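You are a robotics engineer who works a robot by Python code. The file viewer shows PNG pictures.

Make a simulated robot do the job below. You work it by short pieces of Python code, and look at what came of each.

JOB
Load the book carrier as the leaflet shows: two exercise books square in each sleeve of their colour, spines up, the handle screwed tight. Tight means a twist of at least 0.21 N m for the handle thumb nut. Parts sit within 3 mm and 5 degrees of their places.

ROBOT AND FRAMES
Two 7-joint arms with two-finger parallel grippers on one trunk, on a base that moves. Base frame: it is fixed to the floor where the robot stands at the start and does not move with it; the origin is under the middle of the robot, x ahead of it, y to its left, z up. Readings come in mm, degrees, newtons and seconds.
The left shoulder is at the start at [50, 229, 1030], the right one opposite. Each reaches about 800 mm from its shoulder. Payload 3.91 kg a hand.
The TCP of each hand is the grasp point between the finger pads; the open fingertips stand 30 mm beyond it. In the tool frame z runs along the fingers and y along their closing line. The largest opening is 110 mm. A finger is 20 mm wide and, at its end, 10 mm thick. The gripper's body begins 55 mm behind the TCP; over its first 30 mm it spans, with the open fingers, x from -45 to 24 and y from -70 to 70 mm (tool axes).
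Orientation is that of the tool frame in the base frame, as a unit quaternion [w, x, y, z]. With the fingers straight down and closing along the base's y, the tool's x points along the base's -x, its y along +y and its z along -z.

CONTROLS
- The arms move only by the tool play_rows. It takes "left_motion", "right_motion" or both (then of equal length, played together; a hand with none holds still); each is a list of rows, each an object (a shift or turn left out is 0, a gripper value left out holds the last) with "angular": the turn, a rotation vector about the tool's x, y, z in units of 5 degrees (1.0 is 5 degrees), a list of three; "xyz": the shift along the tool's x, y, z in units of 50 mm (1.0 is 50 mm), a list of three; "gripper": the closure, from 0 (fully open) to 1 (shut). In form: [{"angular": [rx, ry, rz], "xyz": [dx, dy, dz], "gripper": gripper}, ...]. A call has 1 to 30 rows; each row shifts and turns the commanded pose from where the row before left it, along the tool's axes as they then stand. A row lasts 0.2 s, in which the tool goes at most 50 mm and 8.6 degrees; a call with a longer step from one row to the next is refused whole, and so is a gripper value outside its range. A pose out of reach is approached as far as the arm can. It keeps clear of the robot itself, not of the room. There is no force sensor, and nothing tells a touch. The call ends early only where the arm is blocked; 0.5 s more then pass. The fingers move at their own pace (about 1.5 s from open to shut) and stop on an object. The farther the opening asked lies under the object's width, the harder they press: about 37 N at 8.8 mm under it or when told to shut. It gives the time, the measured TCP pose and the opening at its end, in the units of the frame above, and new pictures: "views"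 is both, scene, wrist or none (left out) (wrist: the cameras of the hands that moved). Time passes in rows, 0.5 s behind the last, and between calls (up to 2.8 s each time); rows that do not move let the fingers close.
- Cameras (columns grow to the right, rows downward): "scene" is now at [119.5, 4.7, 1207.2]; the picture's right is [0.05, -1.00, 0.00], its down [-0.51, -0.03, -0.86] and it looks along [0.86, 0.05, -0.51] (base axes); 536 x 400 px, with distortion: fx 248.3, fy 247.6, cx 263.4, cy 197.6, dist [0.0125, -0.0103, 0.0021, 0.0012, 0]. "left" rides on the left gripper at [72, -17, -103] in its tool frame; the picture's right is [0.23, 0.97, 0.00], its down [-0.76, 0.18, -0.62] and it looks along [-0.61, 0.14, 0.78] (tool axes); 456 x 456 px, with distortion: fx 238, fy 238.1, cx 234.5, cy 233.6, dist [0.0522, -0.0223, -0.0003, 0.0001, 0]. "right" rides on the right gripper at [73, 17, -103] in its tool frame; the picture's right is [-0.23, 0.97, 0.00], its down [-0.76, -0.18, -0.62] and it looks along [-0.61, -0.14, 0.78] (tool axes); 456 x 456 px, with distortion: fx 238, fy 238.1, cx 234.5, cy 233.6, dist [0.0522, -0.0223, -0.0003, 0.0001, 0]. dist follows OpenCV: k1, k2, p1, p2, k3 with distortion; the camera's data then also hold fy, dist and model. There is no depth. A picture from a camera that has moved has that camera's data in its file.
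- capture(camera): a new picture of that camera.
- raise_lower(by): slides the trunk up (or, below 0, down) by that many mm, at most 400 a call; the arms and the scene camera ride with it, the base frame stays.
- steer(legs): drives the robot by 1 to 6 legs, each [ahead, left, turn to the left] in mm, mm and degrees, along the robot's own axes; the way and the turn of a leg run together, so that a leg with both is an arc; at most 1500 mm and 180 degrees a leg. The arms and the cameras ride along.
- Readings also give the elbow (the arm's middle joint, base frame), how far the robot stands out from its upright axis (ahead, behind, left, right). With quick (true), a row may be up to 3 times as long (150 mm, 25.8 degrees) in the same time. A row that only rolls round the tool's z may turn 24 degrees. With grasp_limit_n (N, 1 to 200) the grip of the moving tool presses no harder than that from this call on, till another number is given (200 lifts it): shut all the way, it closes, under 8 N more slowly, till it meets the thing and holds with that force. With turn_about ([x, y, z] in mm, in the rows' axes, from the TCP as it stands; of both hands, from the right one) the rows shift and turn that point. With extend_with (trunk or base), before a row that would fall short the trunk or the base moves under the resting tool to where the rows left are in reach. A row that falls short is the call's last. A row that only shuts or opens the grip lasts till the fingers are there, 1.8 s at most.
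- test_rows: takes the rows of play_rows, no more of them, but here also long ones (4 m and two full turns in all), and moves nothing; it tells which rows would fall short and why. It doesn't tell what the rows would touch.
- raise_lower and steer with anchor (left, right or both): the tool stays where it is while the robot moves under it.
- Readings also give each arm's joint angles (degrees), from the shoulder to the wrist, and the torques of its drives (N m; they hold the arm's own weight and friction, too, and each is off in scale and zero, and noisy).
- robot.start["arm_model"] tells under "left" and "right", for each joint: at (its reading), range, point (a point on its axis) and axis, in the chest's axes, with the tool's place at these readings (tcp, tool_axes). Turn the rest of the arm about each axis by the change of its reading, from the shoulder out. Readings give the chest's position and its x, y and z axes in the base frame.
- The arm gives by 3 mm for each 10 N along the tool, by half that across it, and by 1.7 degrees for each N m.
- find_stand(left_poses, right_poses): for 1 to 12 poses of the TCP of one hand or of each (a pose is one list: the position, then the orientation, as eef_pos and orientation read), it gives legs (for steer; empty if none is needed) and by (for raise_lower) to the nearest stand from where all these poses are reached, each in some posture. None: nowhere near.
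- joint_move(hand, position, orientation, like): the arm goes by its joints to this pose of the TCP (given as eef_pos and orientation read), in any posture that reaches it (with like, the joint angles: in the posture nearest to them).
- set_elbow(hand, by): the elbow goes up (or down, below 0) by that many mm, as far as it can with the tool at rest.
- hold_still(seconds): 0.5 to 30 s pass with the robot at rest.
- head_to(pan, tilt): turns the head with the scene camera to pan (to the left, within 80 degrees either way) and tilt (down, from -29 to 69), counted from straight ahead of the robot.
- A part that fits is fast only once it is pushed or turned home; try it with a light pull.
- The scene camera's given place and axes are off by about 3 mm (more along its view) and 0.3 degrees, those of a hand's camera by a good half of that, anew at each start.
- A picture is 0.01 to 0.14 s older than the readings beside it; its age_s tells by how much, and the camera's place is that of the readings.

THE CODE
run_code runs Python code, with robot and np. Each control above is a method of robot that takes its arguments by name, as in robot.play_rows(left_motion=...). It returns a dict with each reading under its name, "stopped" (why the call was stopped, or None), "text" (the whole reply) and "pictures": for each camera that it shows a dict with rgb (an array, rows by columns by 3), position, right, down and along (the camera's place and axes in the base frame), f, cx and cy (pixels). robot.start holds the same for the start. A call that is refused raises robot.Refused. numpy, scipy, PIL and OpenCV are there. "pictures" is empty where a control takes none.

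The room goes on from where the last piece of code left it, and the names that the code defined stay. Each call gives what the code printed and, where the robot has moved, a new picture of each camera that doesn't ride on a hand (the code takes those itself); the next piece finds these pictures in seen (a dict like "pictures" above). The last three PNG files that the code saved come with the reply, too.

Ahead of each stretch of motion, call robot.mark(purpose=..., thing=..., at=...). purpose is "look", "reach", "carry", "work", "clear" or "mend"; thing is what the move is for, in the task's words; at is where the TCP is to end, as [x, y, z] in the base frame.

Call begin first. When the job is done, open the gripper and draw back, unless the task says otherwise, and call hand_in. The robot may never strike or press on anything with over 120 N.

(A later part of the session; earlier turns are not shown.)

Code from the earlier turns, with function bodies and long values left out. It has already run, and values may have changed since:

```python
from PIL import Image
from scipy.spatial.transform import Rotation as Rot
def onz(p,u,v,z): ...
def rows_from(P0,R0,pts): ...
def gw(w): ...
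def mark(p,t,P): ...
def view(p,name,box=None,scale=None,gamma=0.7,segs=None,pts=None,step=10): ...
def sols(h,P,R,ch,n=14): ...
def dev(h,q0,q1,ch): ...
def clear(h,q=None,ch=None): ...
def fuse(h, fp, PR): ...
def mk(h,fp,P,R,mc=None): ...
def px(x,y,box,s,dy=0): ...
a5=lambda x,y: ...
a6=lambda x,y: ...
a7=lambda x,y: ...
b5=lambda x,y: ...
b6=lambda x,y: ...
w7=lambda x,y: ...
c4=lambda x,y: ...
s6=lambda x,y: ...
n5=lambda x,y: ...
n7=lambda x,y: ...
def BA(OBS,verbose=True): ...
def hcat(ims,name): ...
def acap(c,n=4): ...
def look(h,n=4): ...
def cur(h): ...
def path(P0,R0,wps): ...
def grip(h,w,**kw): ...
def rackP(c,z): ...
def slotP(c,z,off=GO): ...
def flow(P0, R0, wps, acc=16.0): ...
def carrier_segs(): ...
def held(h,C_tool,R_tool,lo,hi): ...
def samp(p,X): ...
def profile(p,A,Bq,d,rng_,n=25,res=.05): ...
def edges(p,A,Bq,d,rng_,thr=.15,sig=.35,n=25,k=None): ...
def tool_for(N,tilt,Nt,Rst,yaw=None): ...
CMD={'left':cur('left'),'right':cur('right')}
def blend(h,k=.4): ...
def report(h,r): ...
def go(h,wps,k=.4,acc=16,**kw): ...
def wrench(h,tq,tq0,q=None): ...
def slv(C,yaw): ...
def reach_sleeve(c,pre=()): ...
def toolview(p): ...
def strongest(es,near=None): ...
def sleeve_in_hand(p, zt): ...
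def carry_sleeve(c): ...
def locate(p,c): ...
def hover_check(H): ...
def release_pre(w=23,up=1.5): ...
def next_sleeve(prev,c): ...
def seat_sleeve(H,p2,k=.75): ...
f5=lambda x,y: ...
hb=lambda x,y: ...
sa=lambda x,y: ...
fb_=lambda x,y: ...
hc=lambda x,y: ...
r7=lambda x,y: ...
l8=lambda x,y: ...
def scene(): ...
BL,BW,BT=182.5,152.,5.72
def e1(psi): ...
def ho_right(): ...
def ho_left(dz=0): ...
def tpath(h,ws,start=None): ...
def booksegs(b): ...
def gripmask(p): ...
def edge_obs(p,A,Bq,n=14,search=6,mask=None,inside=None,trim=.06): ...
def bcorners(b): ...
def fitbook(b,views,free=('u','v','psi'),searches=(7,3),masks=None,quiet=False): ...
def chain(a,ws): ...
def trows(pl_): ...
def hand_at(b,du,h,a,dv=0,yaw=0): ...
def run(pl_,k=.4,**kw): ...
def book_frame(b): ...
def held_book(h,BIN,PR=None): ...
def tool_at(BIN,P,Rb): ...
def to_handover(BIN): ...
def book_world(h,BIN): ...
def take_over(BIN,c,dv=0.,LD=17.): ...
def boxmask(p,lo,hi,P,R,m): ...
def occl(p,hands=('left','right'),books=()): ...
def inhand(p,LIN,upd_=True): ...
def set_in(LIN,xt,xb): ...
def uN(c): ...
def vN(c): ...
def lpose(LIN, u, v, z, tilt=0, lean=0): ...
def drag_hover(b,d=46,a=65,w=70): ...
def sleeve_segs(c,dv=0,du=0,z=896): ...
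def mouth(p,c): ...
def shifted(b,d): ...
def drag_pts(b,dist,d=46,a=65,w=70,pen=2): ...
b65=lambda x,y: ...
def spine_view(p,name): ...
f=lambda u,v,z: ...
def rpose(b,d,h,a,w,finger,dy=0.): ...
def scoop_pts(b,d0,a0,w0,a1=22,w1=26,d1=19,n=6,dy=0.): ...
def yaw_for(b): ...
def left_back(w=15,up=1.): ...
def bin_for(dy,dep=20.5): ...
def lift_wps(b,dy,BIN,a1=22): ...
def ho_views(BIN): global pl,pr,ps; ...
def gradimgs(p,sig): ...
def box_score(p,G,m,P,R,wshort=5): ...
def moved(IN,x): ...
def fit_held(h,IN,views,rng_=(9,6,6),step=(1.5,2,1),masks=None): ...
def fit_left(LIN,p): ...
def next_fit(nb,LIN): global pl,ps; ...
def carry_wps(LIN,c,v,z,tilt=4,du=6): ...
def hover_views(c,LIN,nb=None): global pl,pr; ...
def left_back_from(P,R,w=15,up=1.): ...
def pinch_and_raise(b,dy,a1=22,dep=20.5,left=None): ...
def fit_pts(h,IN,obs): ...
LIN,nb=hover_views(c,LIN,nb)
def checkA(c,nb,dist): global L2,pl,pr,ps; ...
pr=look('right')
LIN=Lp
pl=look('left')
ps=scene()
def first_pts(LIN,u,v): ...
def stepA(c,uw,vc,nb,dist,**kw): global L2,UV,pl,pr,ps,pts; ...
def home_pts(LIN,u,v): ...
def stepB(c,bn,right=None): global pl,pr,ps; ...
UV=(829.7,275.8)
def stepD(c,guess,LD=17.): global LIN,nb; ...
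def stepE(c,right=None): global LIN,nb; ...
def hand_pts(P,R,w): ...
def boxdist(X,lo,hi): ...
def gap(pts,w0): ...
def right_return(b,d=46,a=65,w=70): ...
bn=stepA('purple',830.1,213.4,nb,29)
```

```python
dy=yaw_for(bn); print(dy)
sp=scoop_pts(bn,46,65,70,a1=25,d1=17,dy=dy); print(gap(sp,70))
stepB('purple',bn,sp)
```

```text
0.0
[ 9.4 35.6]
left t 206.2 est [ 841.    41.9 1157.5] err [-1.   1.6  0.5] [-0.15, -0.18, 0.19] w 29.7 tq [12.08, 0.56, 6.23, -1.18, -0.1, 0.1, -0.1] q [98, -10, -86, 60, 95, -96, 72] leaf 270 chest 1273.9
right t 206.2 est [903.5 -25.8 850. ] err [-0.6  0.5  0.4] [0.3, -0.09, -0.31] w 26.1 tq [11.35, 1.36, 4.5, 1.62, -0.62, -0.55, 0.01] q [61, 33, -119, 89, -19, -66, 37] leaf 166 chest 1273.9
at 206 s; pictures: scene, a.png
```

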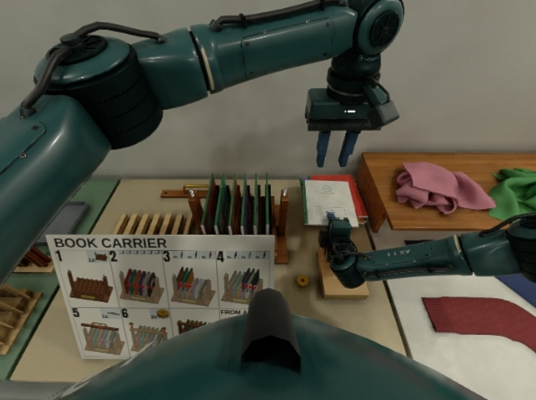

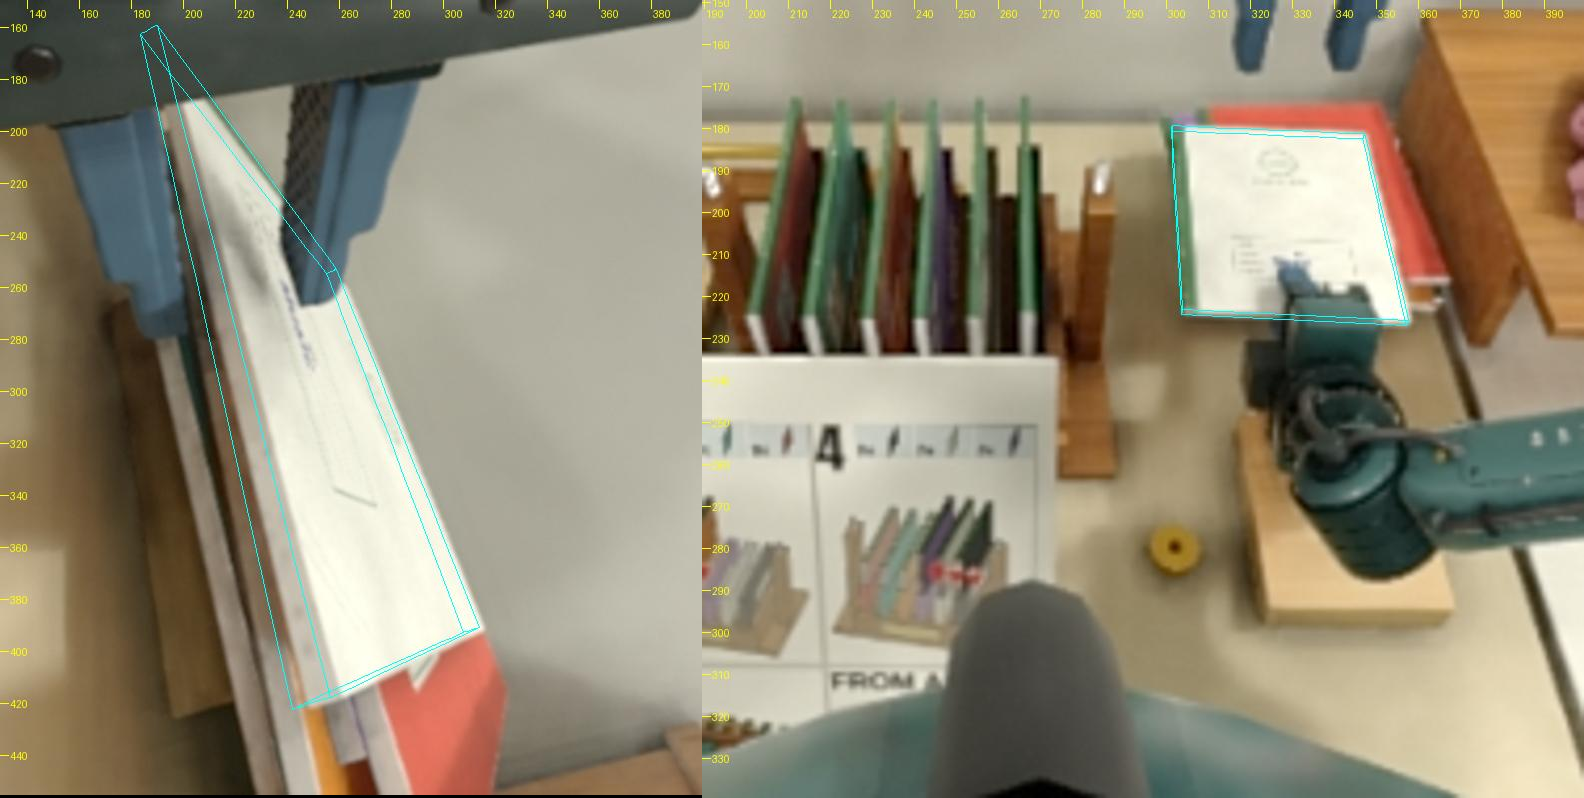

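```python
def liftcheck(b,dy,a1,dep=21):
    BIN=bin_for(dy,dep); pts=flow(*CMD['right'],lift_wps(b,dy,BIN,a1)); out=[]
    g=np.array([[x,y,0] for x in np.linspace(0,BL,8) for y in np.linspace(-BW/2,BW/2,7)])
    for P,R,_ in pts:
        X=(g@BIN[1].T+BIN[0])@R.T+P
        out.append((P.round(),round(X[:,2].min()-b['z']+BT),round(X[:,2].max()),round(X[:,1].min()),round(X[:,1].max()),round(X[:,0].max())))
    for o in out: print(o)
    print(gap(pts,6), robot.test_rows(right_motion=rows_from(*CMD['right'],pts))['text'])
liftcheck(bn,dy,25)
```

```text
(array([903., -26., 860.]), -51, 856, -113, 49, 1084)
(array([900., -26., 884.]), -10, 881, -113, 49, 1087)
(array([885., -25., 905.]), 31, 903, -112, 50, 1076)
(array([859., -23., 924.]), 64, 926, -109, 52, 1054)
(array([842., -20., 938.]), 69, 951, -103, 55, 1037)
(array([826., -16., 952.]), 74, 975, -95, 55, 1021)
(array([811., -13., 965.]), 78, 998, -86, 55, 1006)
(array([801.,  -8., 976.]), 81, 1018, -73, 55, 997)
(array([797.,  -1., 984.]), 82, 1034, -59, 54, 992)
(array([796.,   6., 990.]), 83, 1048, -42, 54, 991)
(array([795.,  13., 996.]), 86, 1061, -26, 53, 989)
(array([ 794.,   20., 1003.]), 89, 1073, -8, 51, 988)
(array([ 793.,   28., 1009.]), 95, 1083, 9, 48, 986)
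(array([ 792.,   34., 1015.]), 101, 1090, 26, 45, 984)
(array([ 791.,   38., 1019.]), 106, 1095, 36, 42, 983)
(array([ 791.,   40., 1020.]), 108, 1096, 40, 41, 982)
[16.5 48.2] every row is in reach
at 206 s; pictures: scene
```

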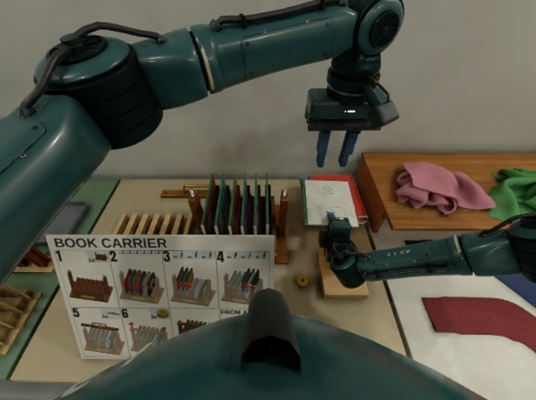

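```python
B0=pinch_and_raise(bn,dy,a1=25,dep=22)
BIN,x=fit_held('right',B0,[pr,pl,ps],rng_=(7.5,2,5)); ho_views(BIN)
view(pl,'b.png',(0,170,220,456),4.5)
```

```text
right t 210.4 est [ 792.    40.7 1018.1] err [ 0.   0.7 -1.9] [0.22, -0.25, -0.19] w 4.9 tq [8.34, 1.32, 4.52, 3.88, -1.17, -0.4, 0.0] q [48, 39, -105, 122, -51, -94, 104] leaf 144 chest 1275.5
   held fit: along, up, turn, side(other hand), side(scene) [0.42, 1.59, -1.15, 0.11, 1.78]
at 210 s; pictures: scene, a.png, b.png
```

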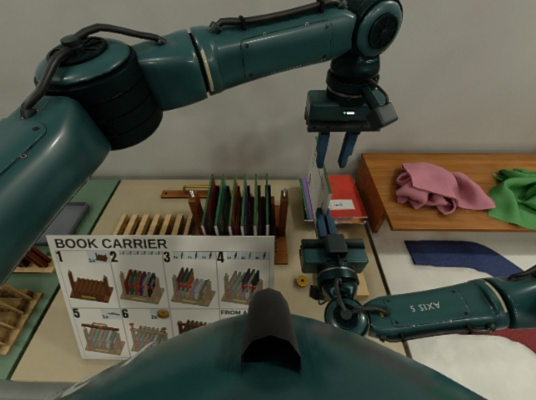

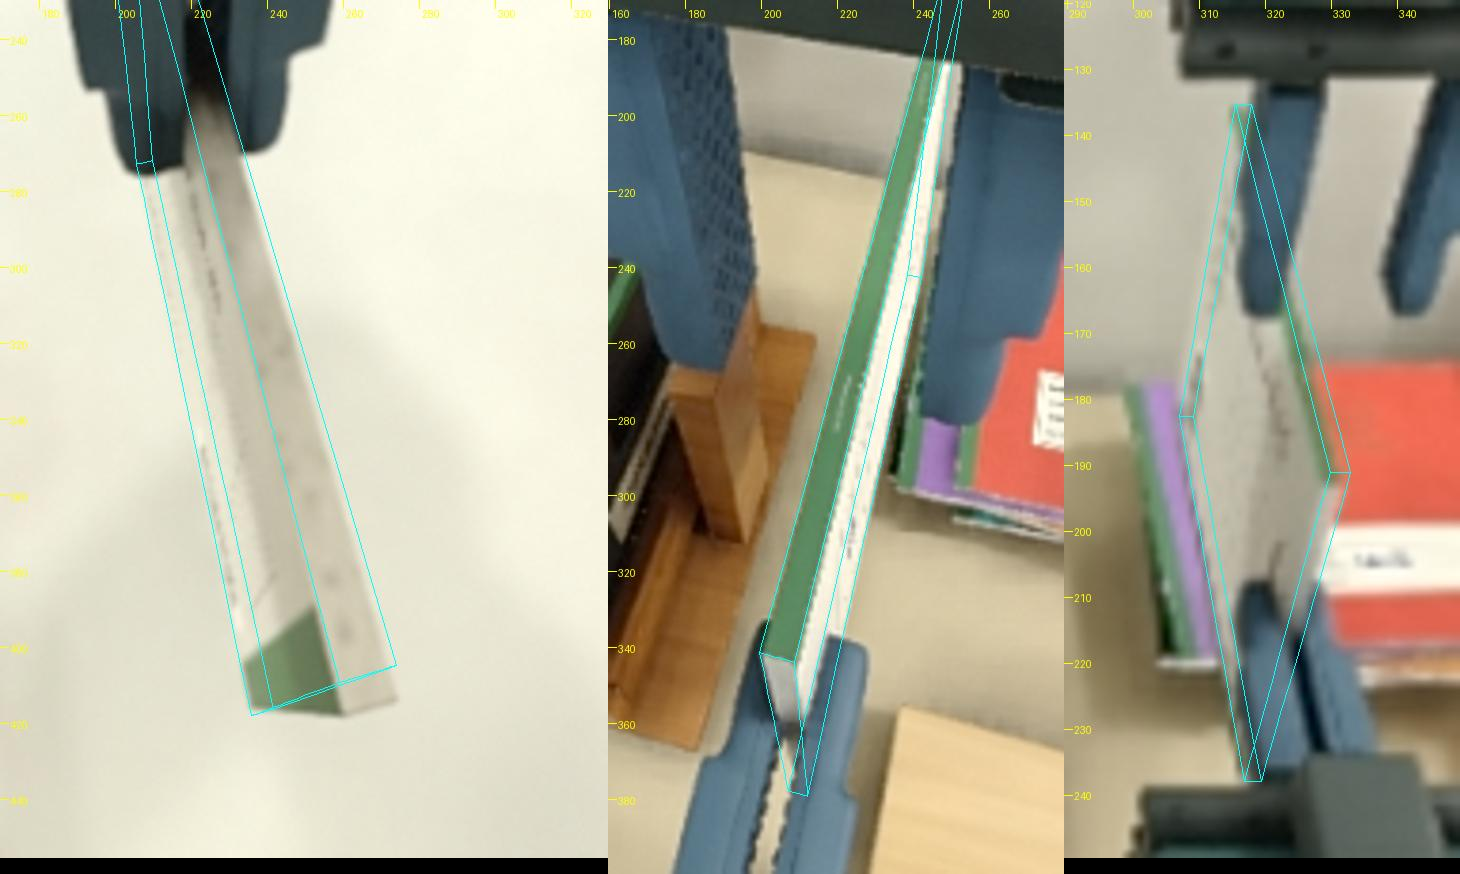

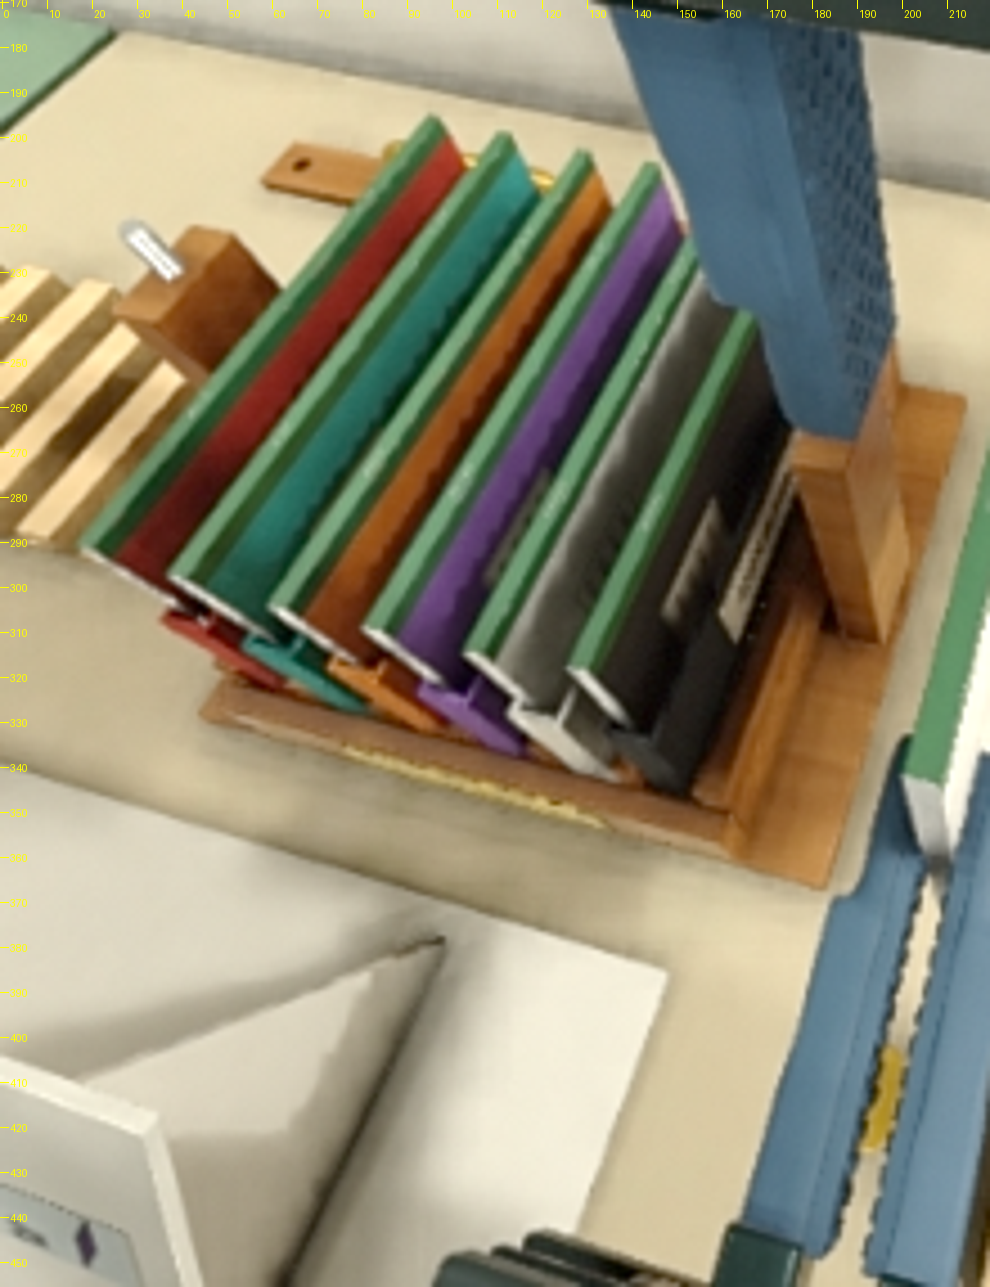

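```python
BIN,x=fit_pts('right',B0,[(pr,[0,-BW/2,0],(266.7,415.7)),(pl,[0,BW/2,0],(204.3,342.7)),(pr,[BL,-BW/2,0],(238,415.3))])
print(onz(pl,251,297,836),onz(ps,365.5,216,836),onz(ps,350.5,174,836))
stepD('white',dict(u=1033,v=-55,psi=3,z=836.0,c='red'),LD=14.)
```

```text
[ 2.5 -0.8  0.  -0. ] [ 0.6 -0.1  0.  -0.1  0.  -0.1  0.  -0. ]
[941.9   7.1 836. ] [ 946.1 -138.2  836. ] [1131.4 -136.8  836. ]
left t 211.6 est [ 844.1   41.5 1107.4] err [ 0.1  1.  -2.1] [-0.36, 0.08, 0.34] w 29.7 tq [12.34, -0.81, 6.29, -1.31, -0.03, 0.06, -0.17] q [92, -10, -89, 62, 91, -92, 72] leaf 244 chest 1275.5
left grip 4.7 t 212.8 None
right grip 29.7 t 213.6 None
book in left hand [40.7  0.1 90.4] turn -0.07
book {'u': 1034.66, 'v': -52.61, 'psi': 0.84, 'z': 836.0, 'c': 'red'} edges [(27, -0.0), (13, 0.12), (3, 2.59), (19, 0.32)] mad 0.37
   book corners in hand: model 40.7 top [(42.16, 95), (44.31, -31)] bottom [(35.86, -12), (40.76, 31)]
   top 42.16 bottom 41.96 expected 41.96
at 214 s; pictures: scene, a.png
```

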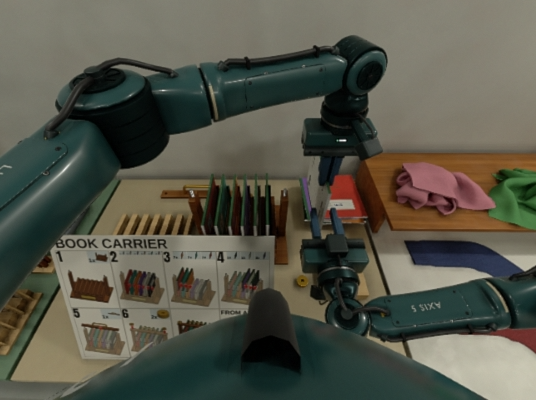

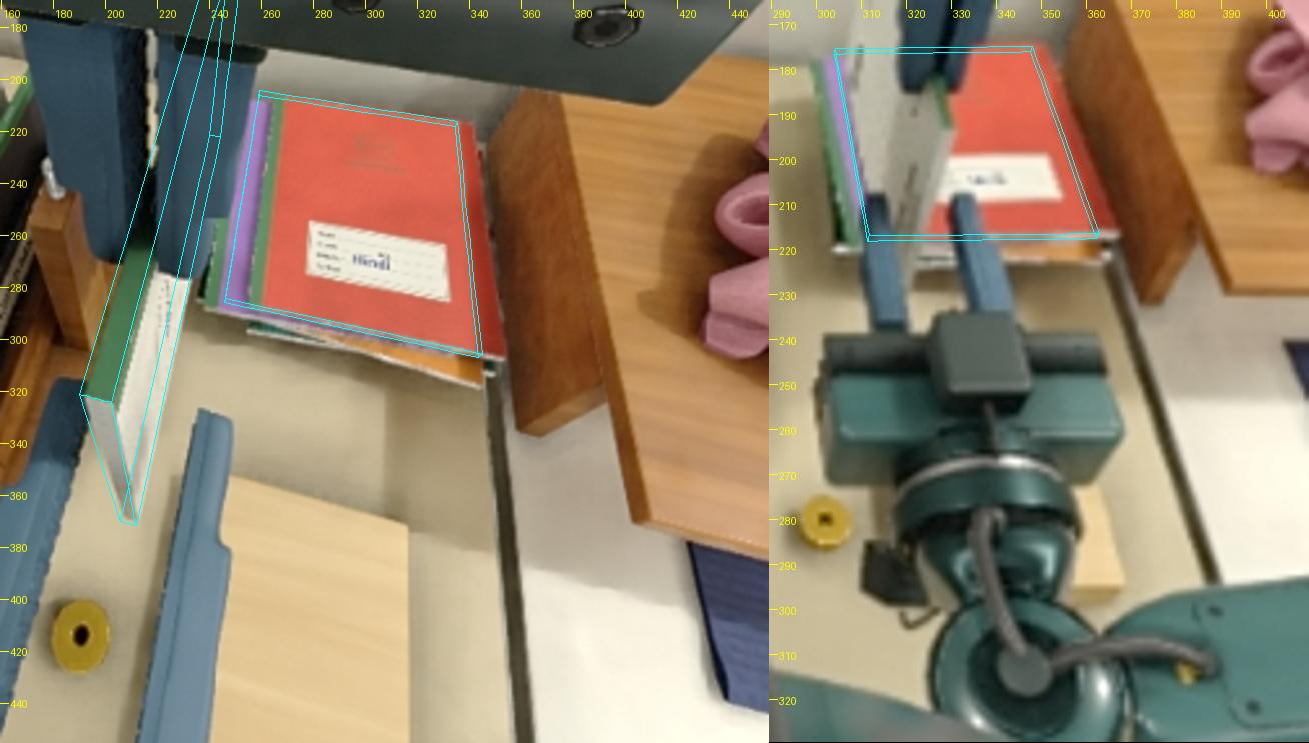

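```python
nb=next_fit(dict(u=1034.7,v=-64,psi=1.0,z=836.0,c='red'),LIN)
VC=dict(white=183.0,black=152.0,teal=275.6,red=307.0,purple=213.4,orange=244.3)
def carry2(LIN,c,z=906,tilt=4.5,lean=2.,du=6,gapv=7.5):
    P,R=CMD['left']; w=lpose(LIN,uN(c)+1+du,VC[c]-gapv,z,tilt,lean); zt=lpose(LIN,0,0,996)[0][2]; up=w[1]@[0,0,-1]*[0,1,1]
    top=w[0]+up*(zt-w[0][2])/up[2]*[0,.5,1]
    return [(np.array([max(w[0][0],P[0]+24),P[1],zt]),R,dict(b=18,v=36)),(top,w[1],dict(b=12)),(w[0],w[1],dict(v=36))]
def hover2(c):
    global pl,pr,LIN,nb
    pl=look('left'); LIN=fit_left(LIN,pl); mouth(pl,c); ims=[]
    print('   first book top',edges(pl,[845,0,947],[870,0,947],[0,1,0],(VC[c]-4,VC[c]+12),sig=.3))
    view(pl,'tmp_.jpg',(165,290,265,400),7.5,segs=held_book('left',LIN)+sleeve_segs(c)); ims.append(Image.open('tmp_.jpg').copy())
    if nb is not None:
        pr=look('right'); nb=fitbook(nb,[pr],('u','v','psi','z')); view(pr,'tmp_.jpg',(130,150,456,456),2.6,segs=booksegs(nb)); ims.append(Image.open('tmp_.jpg').copy())
    hcat(ims,'a.png'); P,R=book_world('left',LIN); print('   near bottom corner',P-R@[0,BW/2,0],'far',P+R@[BL,-BW/2,0])
def stepE2(c,right):
    wp=carry2(LIN,c); mark('carry',c+' exercise book',wp[-1][0])
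    run({'left':flow(*CMD['left'],wp),'right':right}); hover2(c)
print('first book top',edges(pl,[845,0,947],[870,0,947],[0,1,0],(178,196),sig=.3),edges(ps,[845,0,947],[900,0,947],[0,1,0],(178,196),sig=.3))
assert abs(nb['v']+64)<4
stepE2('white',right_return(nb))
```

```text
book {'u': 1034.92, 'v': -65.3, 'psi': 1.6, 'z': 836.0, 'c': 'red'} edges [(26, 1.37), (14, 0.14), (14, -0.07), (20, 0.16)] mad 0.2
first book top [(178.5, -23), (182.95, 28), (188.75, -23), (195.3, 8)] [(179.85, 13), (189.8, -16)]
left t 217.9 est [ 866.1  169.7 1076.9] err [ 0.  -0.2  1.9] [0.08, 0.12, -0.03] w 4.7 tq [13.31, -0.16, 7.19, -1.17, -0.25, 0.06, -0.14] q [91, 12, -93, 83, 86, -88, 71] leaf 233 chest 1275.4
right t 217.9 est [945.7 -66.9 860.9] err [0.4 0.9 0.5] [0.21, -0.17, 0.04] w 69.8 tq [13.79, 0.87, 4.92, -0.22, -0.31, 0.18, 0.08] q [80, 34, -122, 77, 60, -37, -24] leaf 250 chest 1275.4
   book corners in hand: model 42.1 top [(42.16, 150), (46.21, -47)] bottom [(40.86, -69), (45.46, 18), (48.31, 18)]
   top 42.16 bottom 40.61 expected 41.96
   mouth (model v 182.2 u 830.0): across [(169.77, 18), (174.47, 39), (177.02, -56), (185.37, 25), (189.52, 28), (192.42, -66)] right rim [(176.12, 44)] near wall [(828.55, 16), (831.3, -84)]
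   first book top [(183.85, -40), (188.7, -12), (193.65, -11)]
book {'u': 1035.39, 'v': -63.82, 'psi': 1.38, 'z': 835.73, 'c': 'red'} edges [(14, -0.02), (14, 0.02), (1, -0.09), (11, -0.05)] mad 0.12
   near bottom corner [838.  175.6 908.1] far [1019.8  176.8  923.6]
at 218 s; pictures: scene, a.png
```

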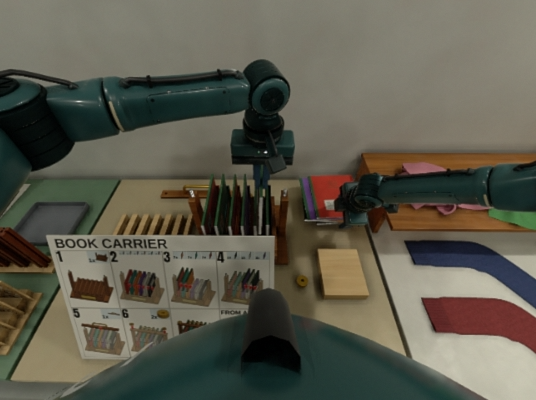

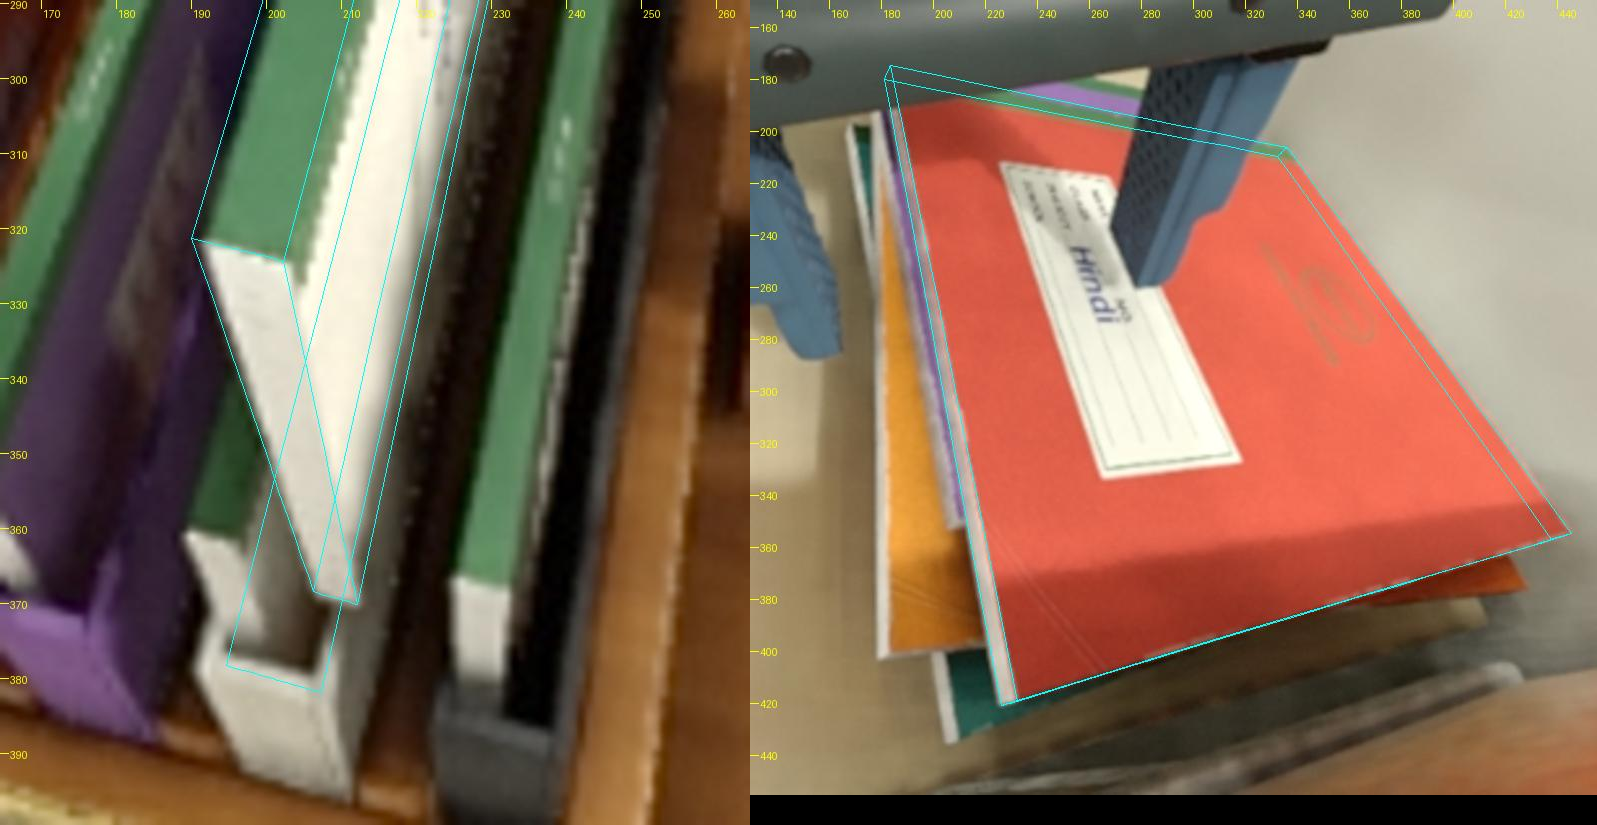

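```python
def second_pts(LIN,u,v):
    # v: centre of the second book when it lies against the first one
    return chain(CMD['left'],[(lpose(LIN,u+4.6,v+1.4,903,4.5,2),2),(lpose(LIN,u+4.4,v+1.4,888,4.5,2),2),(lpose(LIN,u-3.5,v+1.2,887,4.5,1.6),2),(lpose(LIN,u-3.5,v+1.,886,.4,1.2),3),(lpose(LIN,u-1.5,v+.5,876,.2,.8),1)])
def stepA2(c,uw,v2,nb,dist,**kw):
    global UV
    CMD['left']=(pl['P'],pl['R']); d={}; UV=(uw,v2)
    d['left']=second_pts(LIN,uw,v2)
    if nb is not None and dist:
        CMD['right']=(pr['P'],pr['R']); d['right']=drag_pts(nb,dist,**kw)
    mark('carry',c+' exercise book',lpose(LIN,uw+1,v2,812)[0])
    run(d,grasp_limit_n=12,k=0)
    return checkA(c,nb,dist)
bn=stepA2('white',831.3,181.2,nb,39)
view(pl,'b.png',(175,295,245,400),9,gamma=.6); mouth(pl,'white')
```

```text
left t 220.4 est [ 870.1  180.  1041.3] err [-1.4  0.3 -0.7] [0.04, -0.17, 0.03] w 5.3 tq [13.24, -1.2, 7.16, -1.19, -0.15, -0.07, -0.17] q [86, 13, -93, 79, 87, -86, 66] leaf 207 chest 1275.4
right t 220.4 est [907.4 -67.4 849.2] err [ 0.6 -0.5  3.1] [0.0, -0.44, 0.06] w 70.0 tq [10.12, 0.81, 3.0, 0.55, 0.37, -0.16, -0.01] q [78, 38, -121, 85, 49, -39, -15] leaf 232 chest 1275.4
   book corners in hand: model 41.4 top [(42.28, 148), (45.68, -49)] bottom [(35.43, -12), (37.38, 22), (46.28, -69)]
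   top 42.28 bottom 40.73 expected 40.73
book {'u': 997.52, 'v': -64.14, 'psi': 1.46, 'z': 835.73, 'c': 'red'} edges [(13, 0.02), (13, 0.6), (1, 0.29), (10, 0.12)] mad 0.29
   mouth (model v 182.2 u 830.0): across [(172.37, 20), (175.62, 22), (178.52, 28), (185.27, -11), (193.57, -43)] right rim [(172.02, 7), (178.27, 19)] near wall [(825.55, 5), (826.85, -6), (829.8, -22), (833.85, -16)]
at 220 s; pictures: scene, a.png, b.png
```

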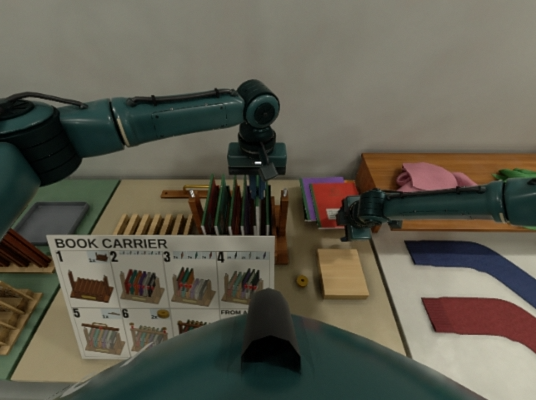

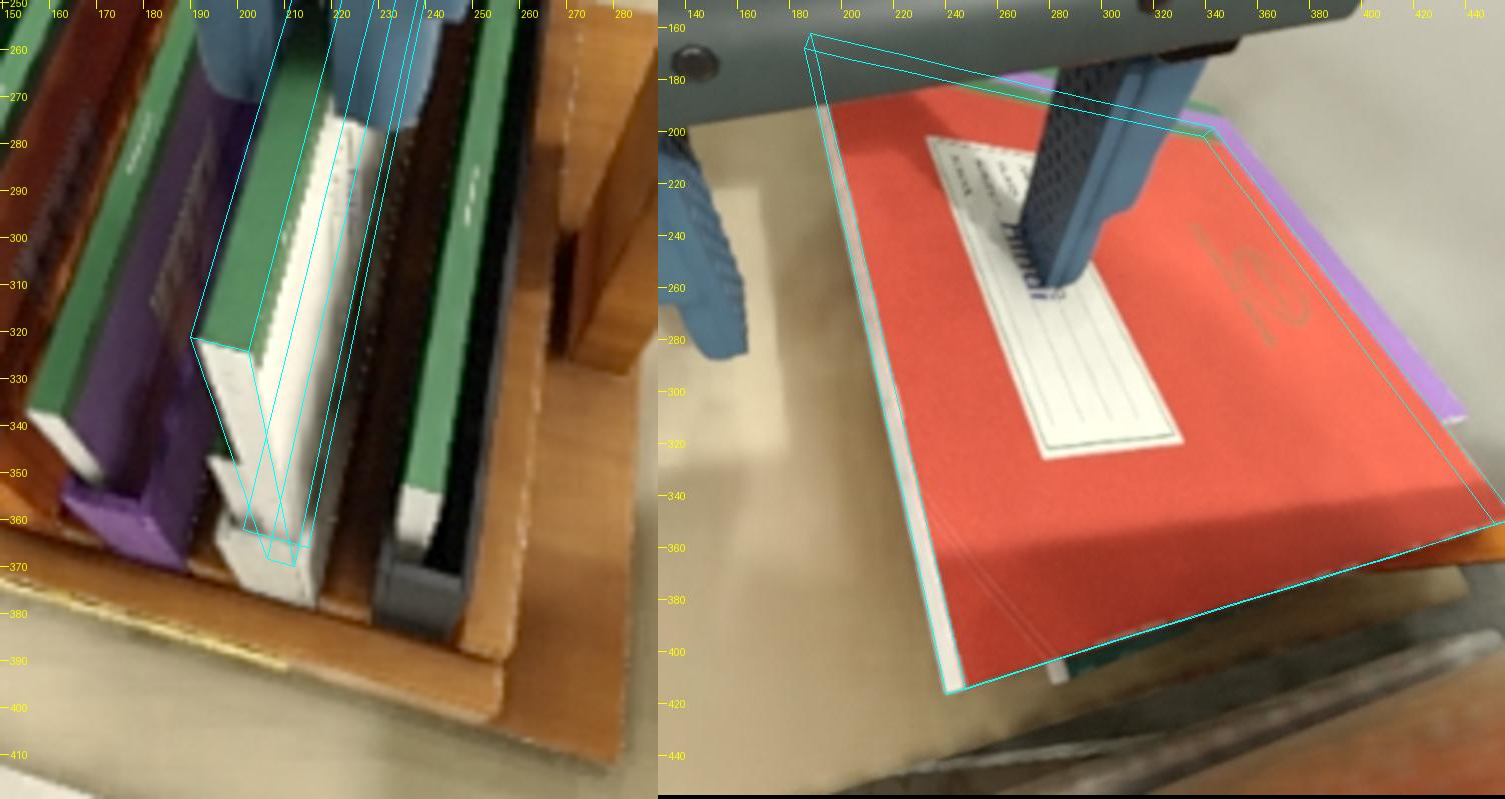

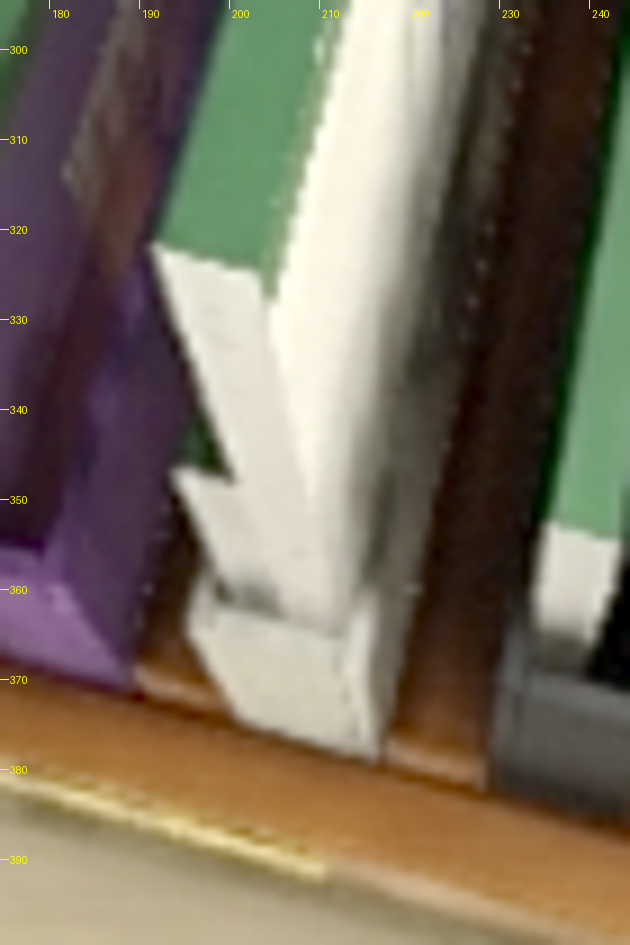

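```python
def home2_pts(LIN,u,v,tip=951.):
    zc=tip+30-(LIN[0][2]+BW/2)
    p=chain(CMD['left'],[(lpose(LIN,u+.8,v,856,0,.2),1),(lpose(LIN,u+1.,v-.3,zc+6,0,0),2),(lpose(LIN,u+1.,v-.3,zc,0,0),1)])
    P,R=p[-1][:2]; return p+[(P,R,None),(P,R,gw(13)),(P,R,None)]
dy=0.
sp=scoop_pts(bn,46,65,70,a1=28,d1=17); print(gap(sp,70))
hp=home2_pts(LIN,*UV); mark('carry','white exercise book',hp[-1][0])
run({'left':hp,'right':sp},grasp_limit_n=32)
pl=look('left'); pr=look('right'); ps=scene(); ims=[]
view(pl,'tmp_.jpg',(150,220,280,400),4.4); ims.append(Image.open('tmp_.jpg').copy())
view(pr,'tmp_.jpg',(130,150,340,456),2.6,segs=booksegs(bn)); ims.append(Image.open('tmp_.jpg').copy())
hcat(ims,'a.png'); view(ps,'b.png',(190,150,400,300),6,segs=booksegs(bn))
```

```text
[ 6.9 29. ]
left t 222.2 est [874.5 180.3 979.7] err [-0.1 -0.9 -0.9] [-0.17, -0.17, -0.05] w 12.7 tq [12.96, -1.22, 6.4, -0.46, -0.02, 0.05, -0.16] q [81, 12, -96, 75, 84, -80, 64] leaf 167 chest 1275.6
right t 222.2 est [901.7 -66.2 844.3] err [-1.2  0.3  1.3] [-0.29, 0.07, 0.02] w 26.0 tq [10.38, 2.81, 4.68, 1.79, -0.62, -0.36, 0.03] q [55, 43, -109, 90, -26, -52, 29] leaf 219 chest 1275.6
at 222 s; pictures: scene, a.png, b.png
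```

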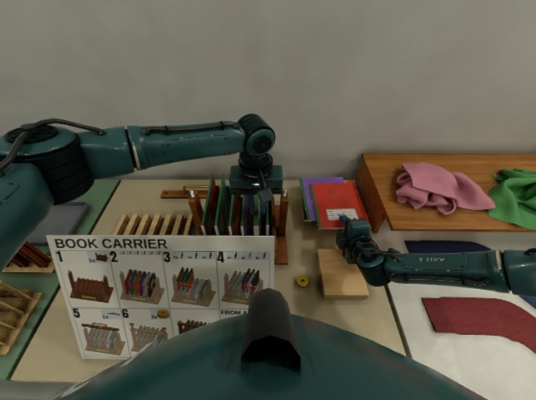

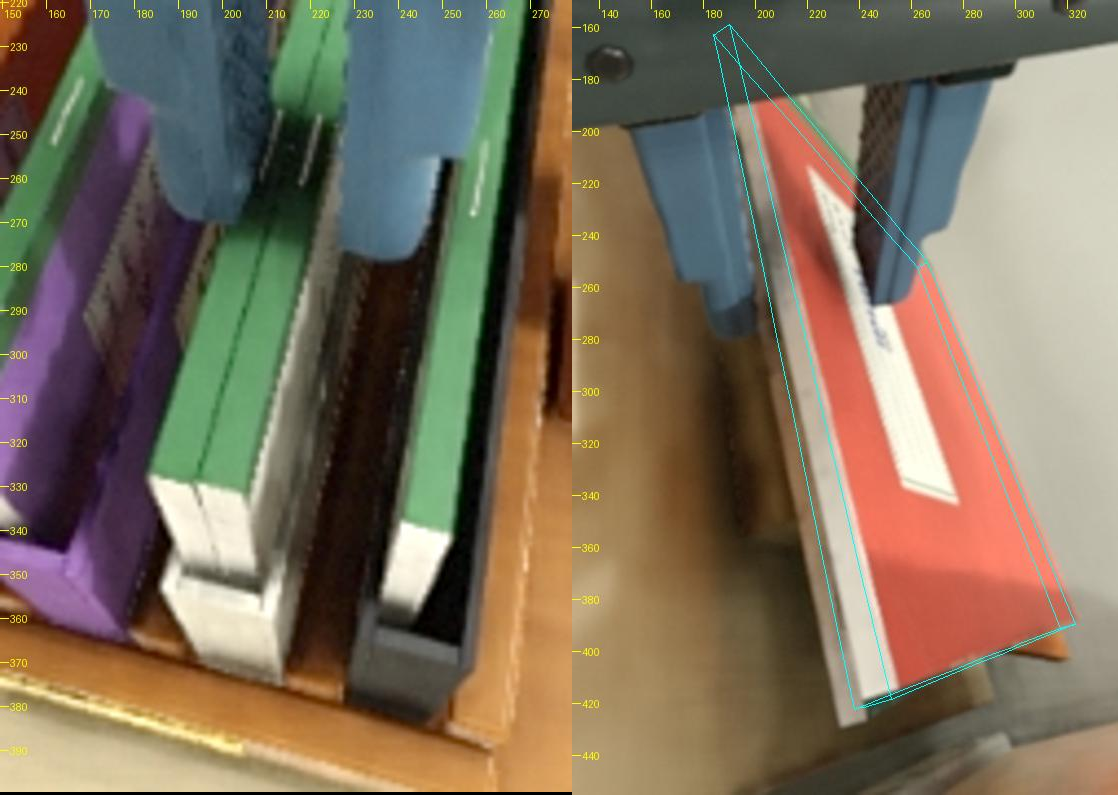

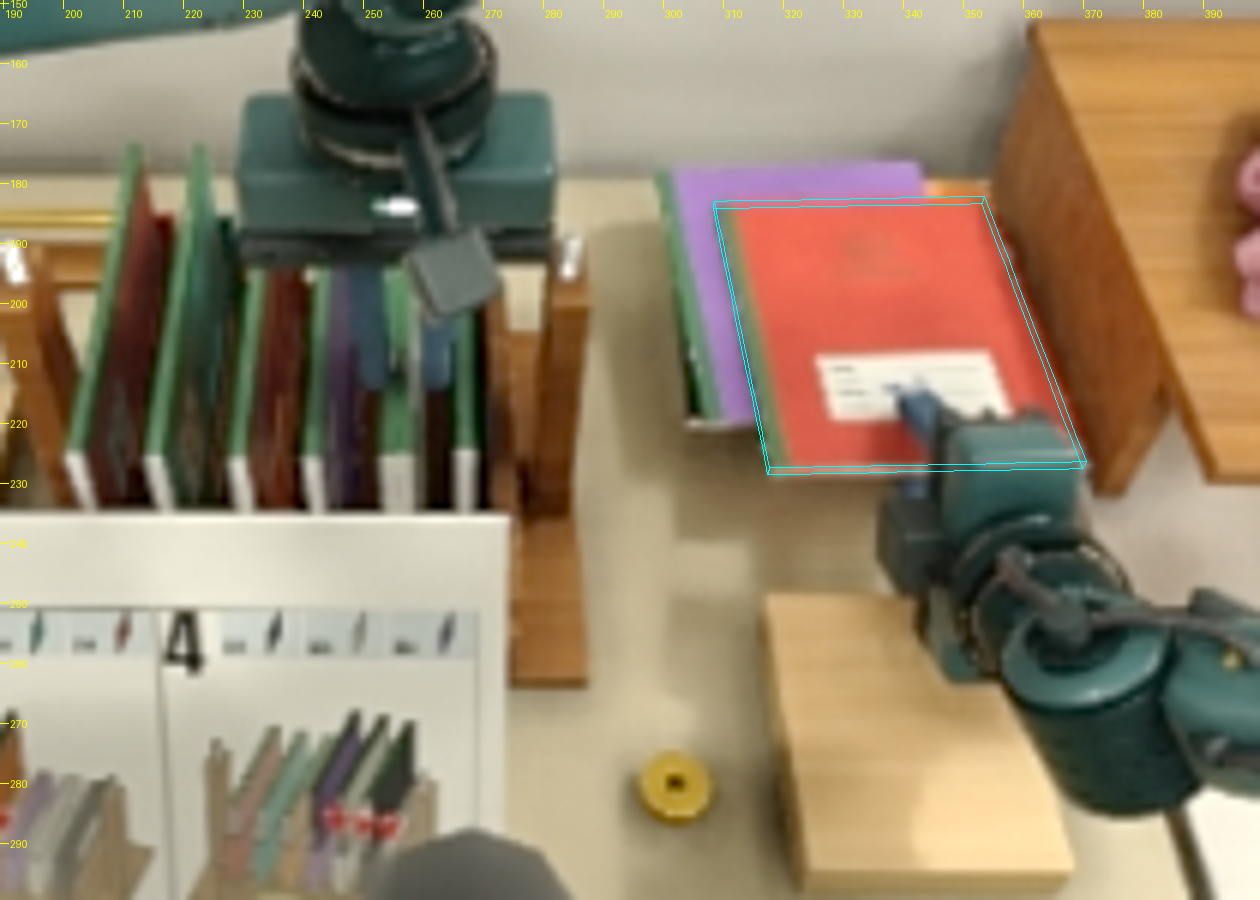

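```python
def left_up(P,R):
    W=ho_left(51); return flow(P,R,[(P+[0,0,70],R,dict(b=35)),(*W,dict(g=gw(30)))])
lb=[(*CMD['left'],None)]+left_up(*CMD['left'])
B0=pinch_and_raise(bn,0.,a1=28,dep=21,left=lb)
BIN,x=fit_held('right',B0,[pr,pl,ps],rng_=(7.5,2,5)); ho_views(BIN)
```

```text
rows 9 18
right t 226.7 est [ 791.7   38.  1019.2] err [ 0.7 -2.  -0.8] [-0.1, -0.05, 0.01] w 4.9 tq [8.12, 2.39, 4.79, 4.93, -1.15, -0.17, 0.04] q [38, 41, -94, 123, -55, -87, 98] leaf 148 chest 1275.9
left t 226.7 est [ 842.    40.2 1160.4] err [-0.  -0.1  0.4] [0.27, -0.16, -0.03] w 29.8 tq [11.8, 0.74, 5.92, -1.05, -0.08, -0.01, -0.14] q [97, -11, -86, 59, 94, -96, 71] leaf 271 chest 1275.9
   held fit: along, up, turn, side(other hand), side(scene) [-2.8, 1.77, -0.71, 0.27, -2.17]
at 227 s; pictures: scene, a.png
```

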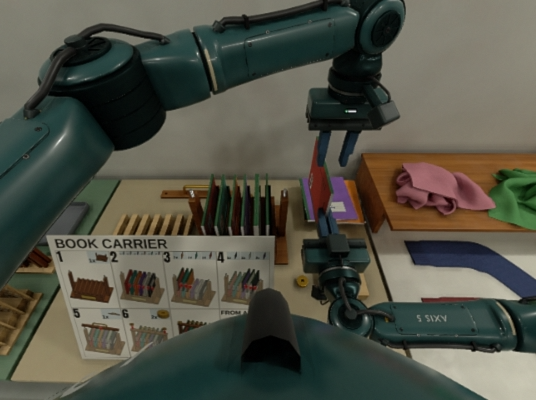

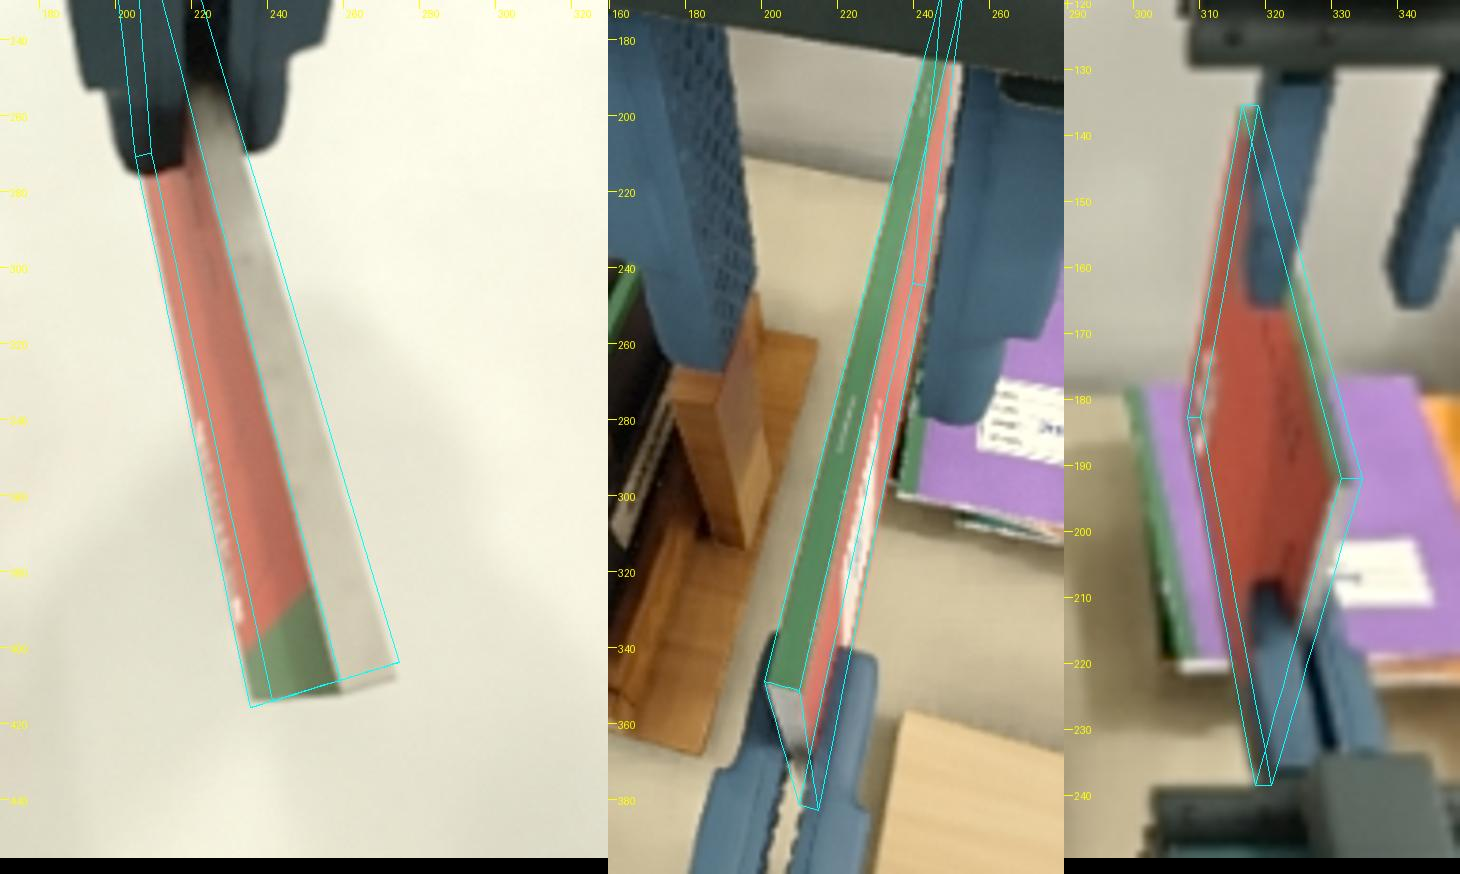

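```python
BIN,x=fit_pts('right',B0,[(pr,[0,-BW/2,0],(266.3,410.5)),(pl,[0,BW/2,0],(205.7,350.2)),(pr,[BL,-BW/2,0],(238,413.5))])
stepD('red',dict(u=1032.2,v=-37,psi=2,z=830.2,c='purple'),LD=14.)
print('first book top',edges(ps,[845,0,947],[900,0,947],[0,1,0],(VC['red']-6,VC['red']+13),sig=.3))
```

```text
[-1.6  0.6  0.   0.2] [ 0.8 -0.1  0.  -0.2 -0.2 -0.2  0.   0.1]
left t 227.9 est [ 841.3   39.1 1111.4] err [ 0.3  0.6 -0.4] [-0.08, -0.06, -0.01] w 29.8 tq [12.03, -0.79, 6.11, -1.31, -0.06, 0.07, -0.23] q [92, -10, -88, 62, 91, -92, 72] leaf 244 chest 1275.9
left grip 4.8 t 229.0 None
right grip 29.6 t 229.8 None
book in left hand [42.4 -0.6 91.3] turn 0.15
book {'u': 1029.84, 'v': -38.05, 'psi': 2.53, 'z': 830.2, 'c': 'purple'} edges [(26, 0.01), (12, -0.31), (0, 0.0), (17, -0.33)] mad 0.32
   book corners in hand: model 42.4 top [(41.75, 97), (43.25, -20), (46.35, 15)] bottom [(36.6, -9), (41.5, 51)]
   top 41.75 bottom 42.14 expected 42.14
first book top [(308.8, 13), (316.9, -6)]
at 230 s; pictures: scene, a.png
```

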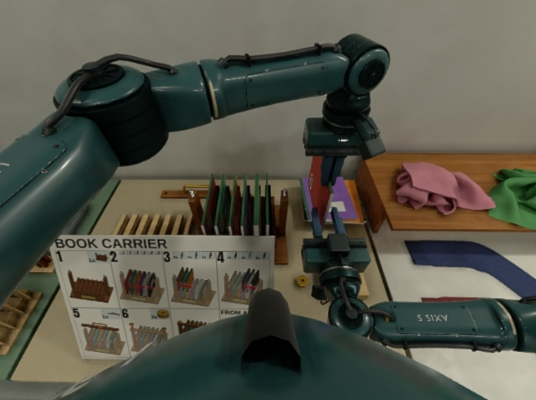

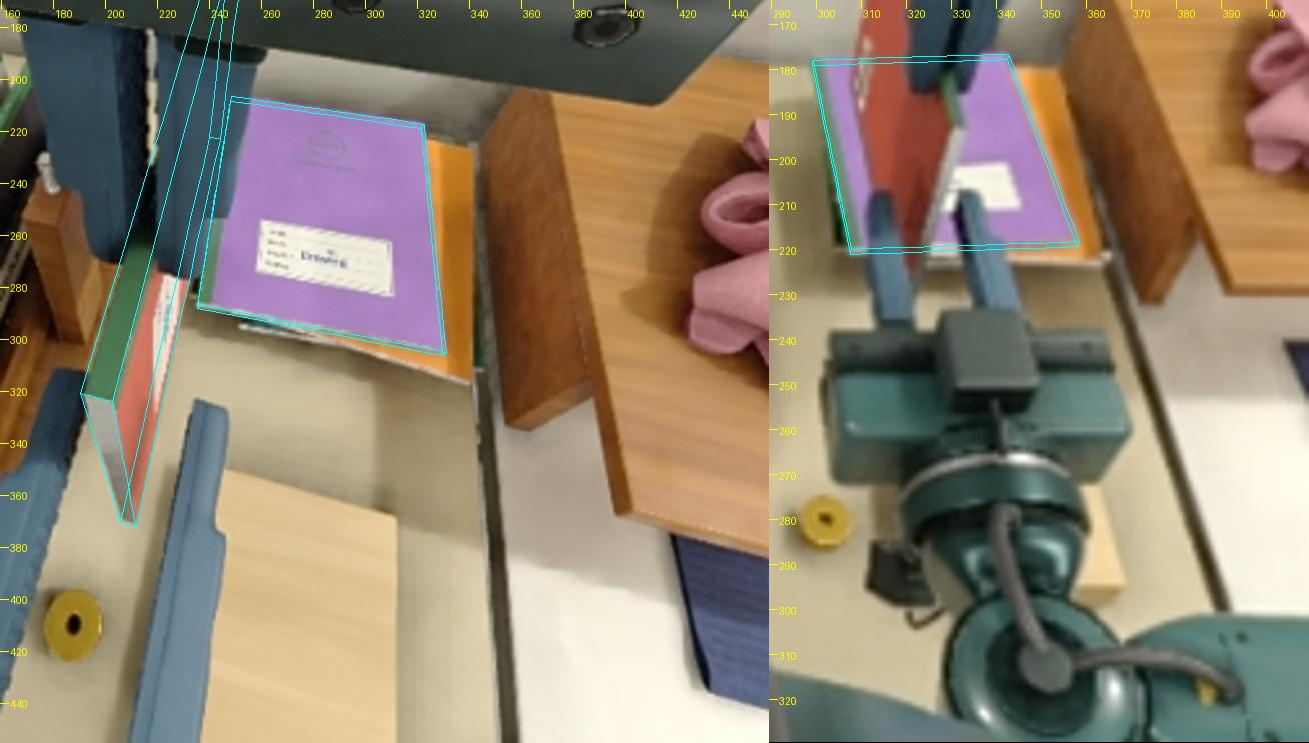

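```python
stepE2('red',right_return(nb))
```

```text
left t 234.0 est [ 865.8  294.6 1075.4] err [ 1.2  0.8 -0.7] [0.01, -0.19, -0.12] w 4.8 tq [12.17, -1.03, 7.49, -1.29, -0.2, 0.08, -0.16] q [90, 34, -92, 96, 84, -88, 64] leaf 227 chest 1274.1
right t 234.0 est [940.1 -42.6 853.6] err [-0.1 -0.6 -1. ] [0.03, 0.3, 0.28] w 69.7 tq [13.9, 0.54, 5.11, -0.21, -0.3, 0.13, 0.09] q [80, 31, -123, 78, 59, -37, -21] leaf 228 chest 1274.1
   book corners in hand: model 41.9 top [(41.69, 159), (45.04, -43)] bottom [(35.84, 19), (41.64, -75)]
   top 41.69 bottom 41.39 expected 42.08
   mouth (model v 306.0 u 829.1): across [(293.52, 5), (295.47, 7), (299.22, 9), (301.37, -13), (309.47, 16), (314.52, 13), (315.52, -11), (316.67, 6), (318.52, -5)] right rim [(295.62, 5), (301.37, 26)] near wall [(823.59, 6), (830.99, -36)]
   first book top [(307.7, 12), (313.3, -12), (316.2, -11), (318.35, -12)]
book {'u': 1031.71, 'v': -35.5, 'psi': 2.4, 'z': 830.07, 'c': 'purple'} edges [(14, -0.0), (14, 0.02), (0, 0.0), (11, -0.17)] mad 0.17
   near bottom corner [838.6 300.4 905.3] far [1020.4  301.3  921. ]
at 234 s; pictures: scene, a.png
```

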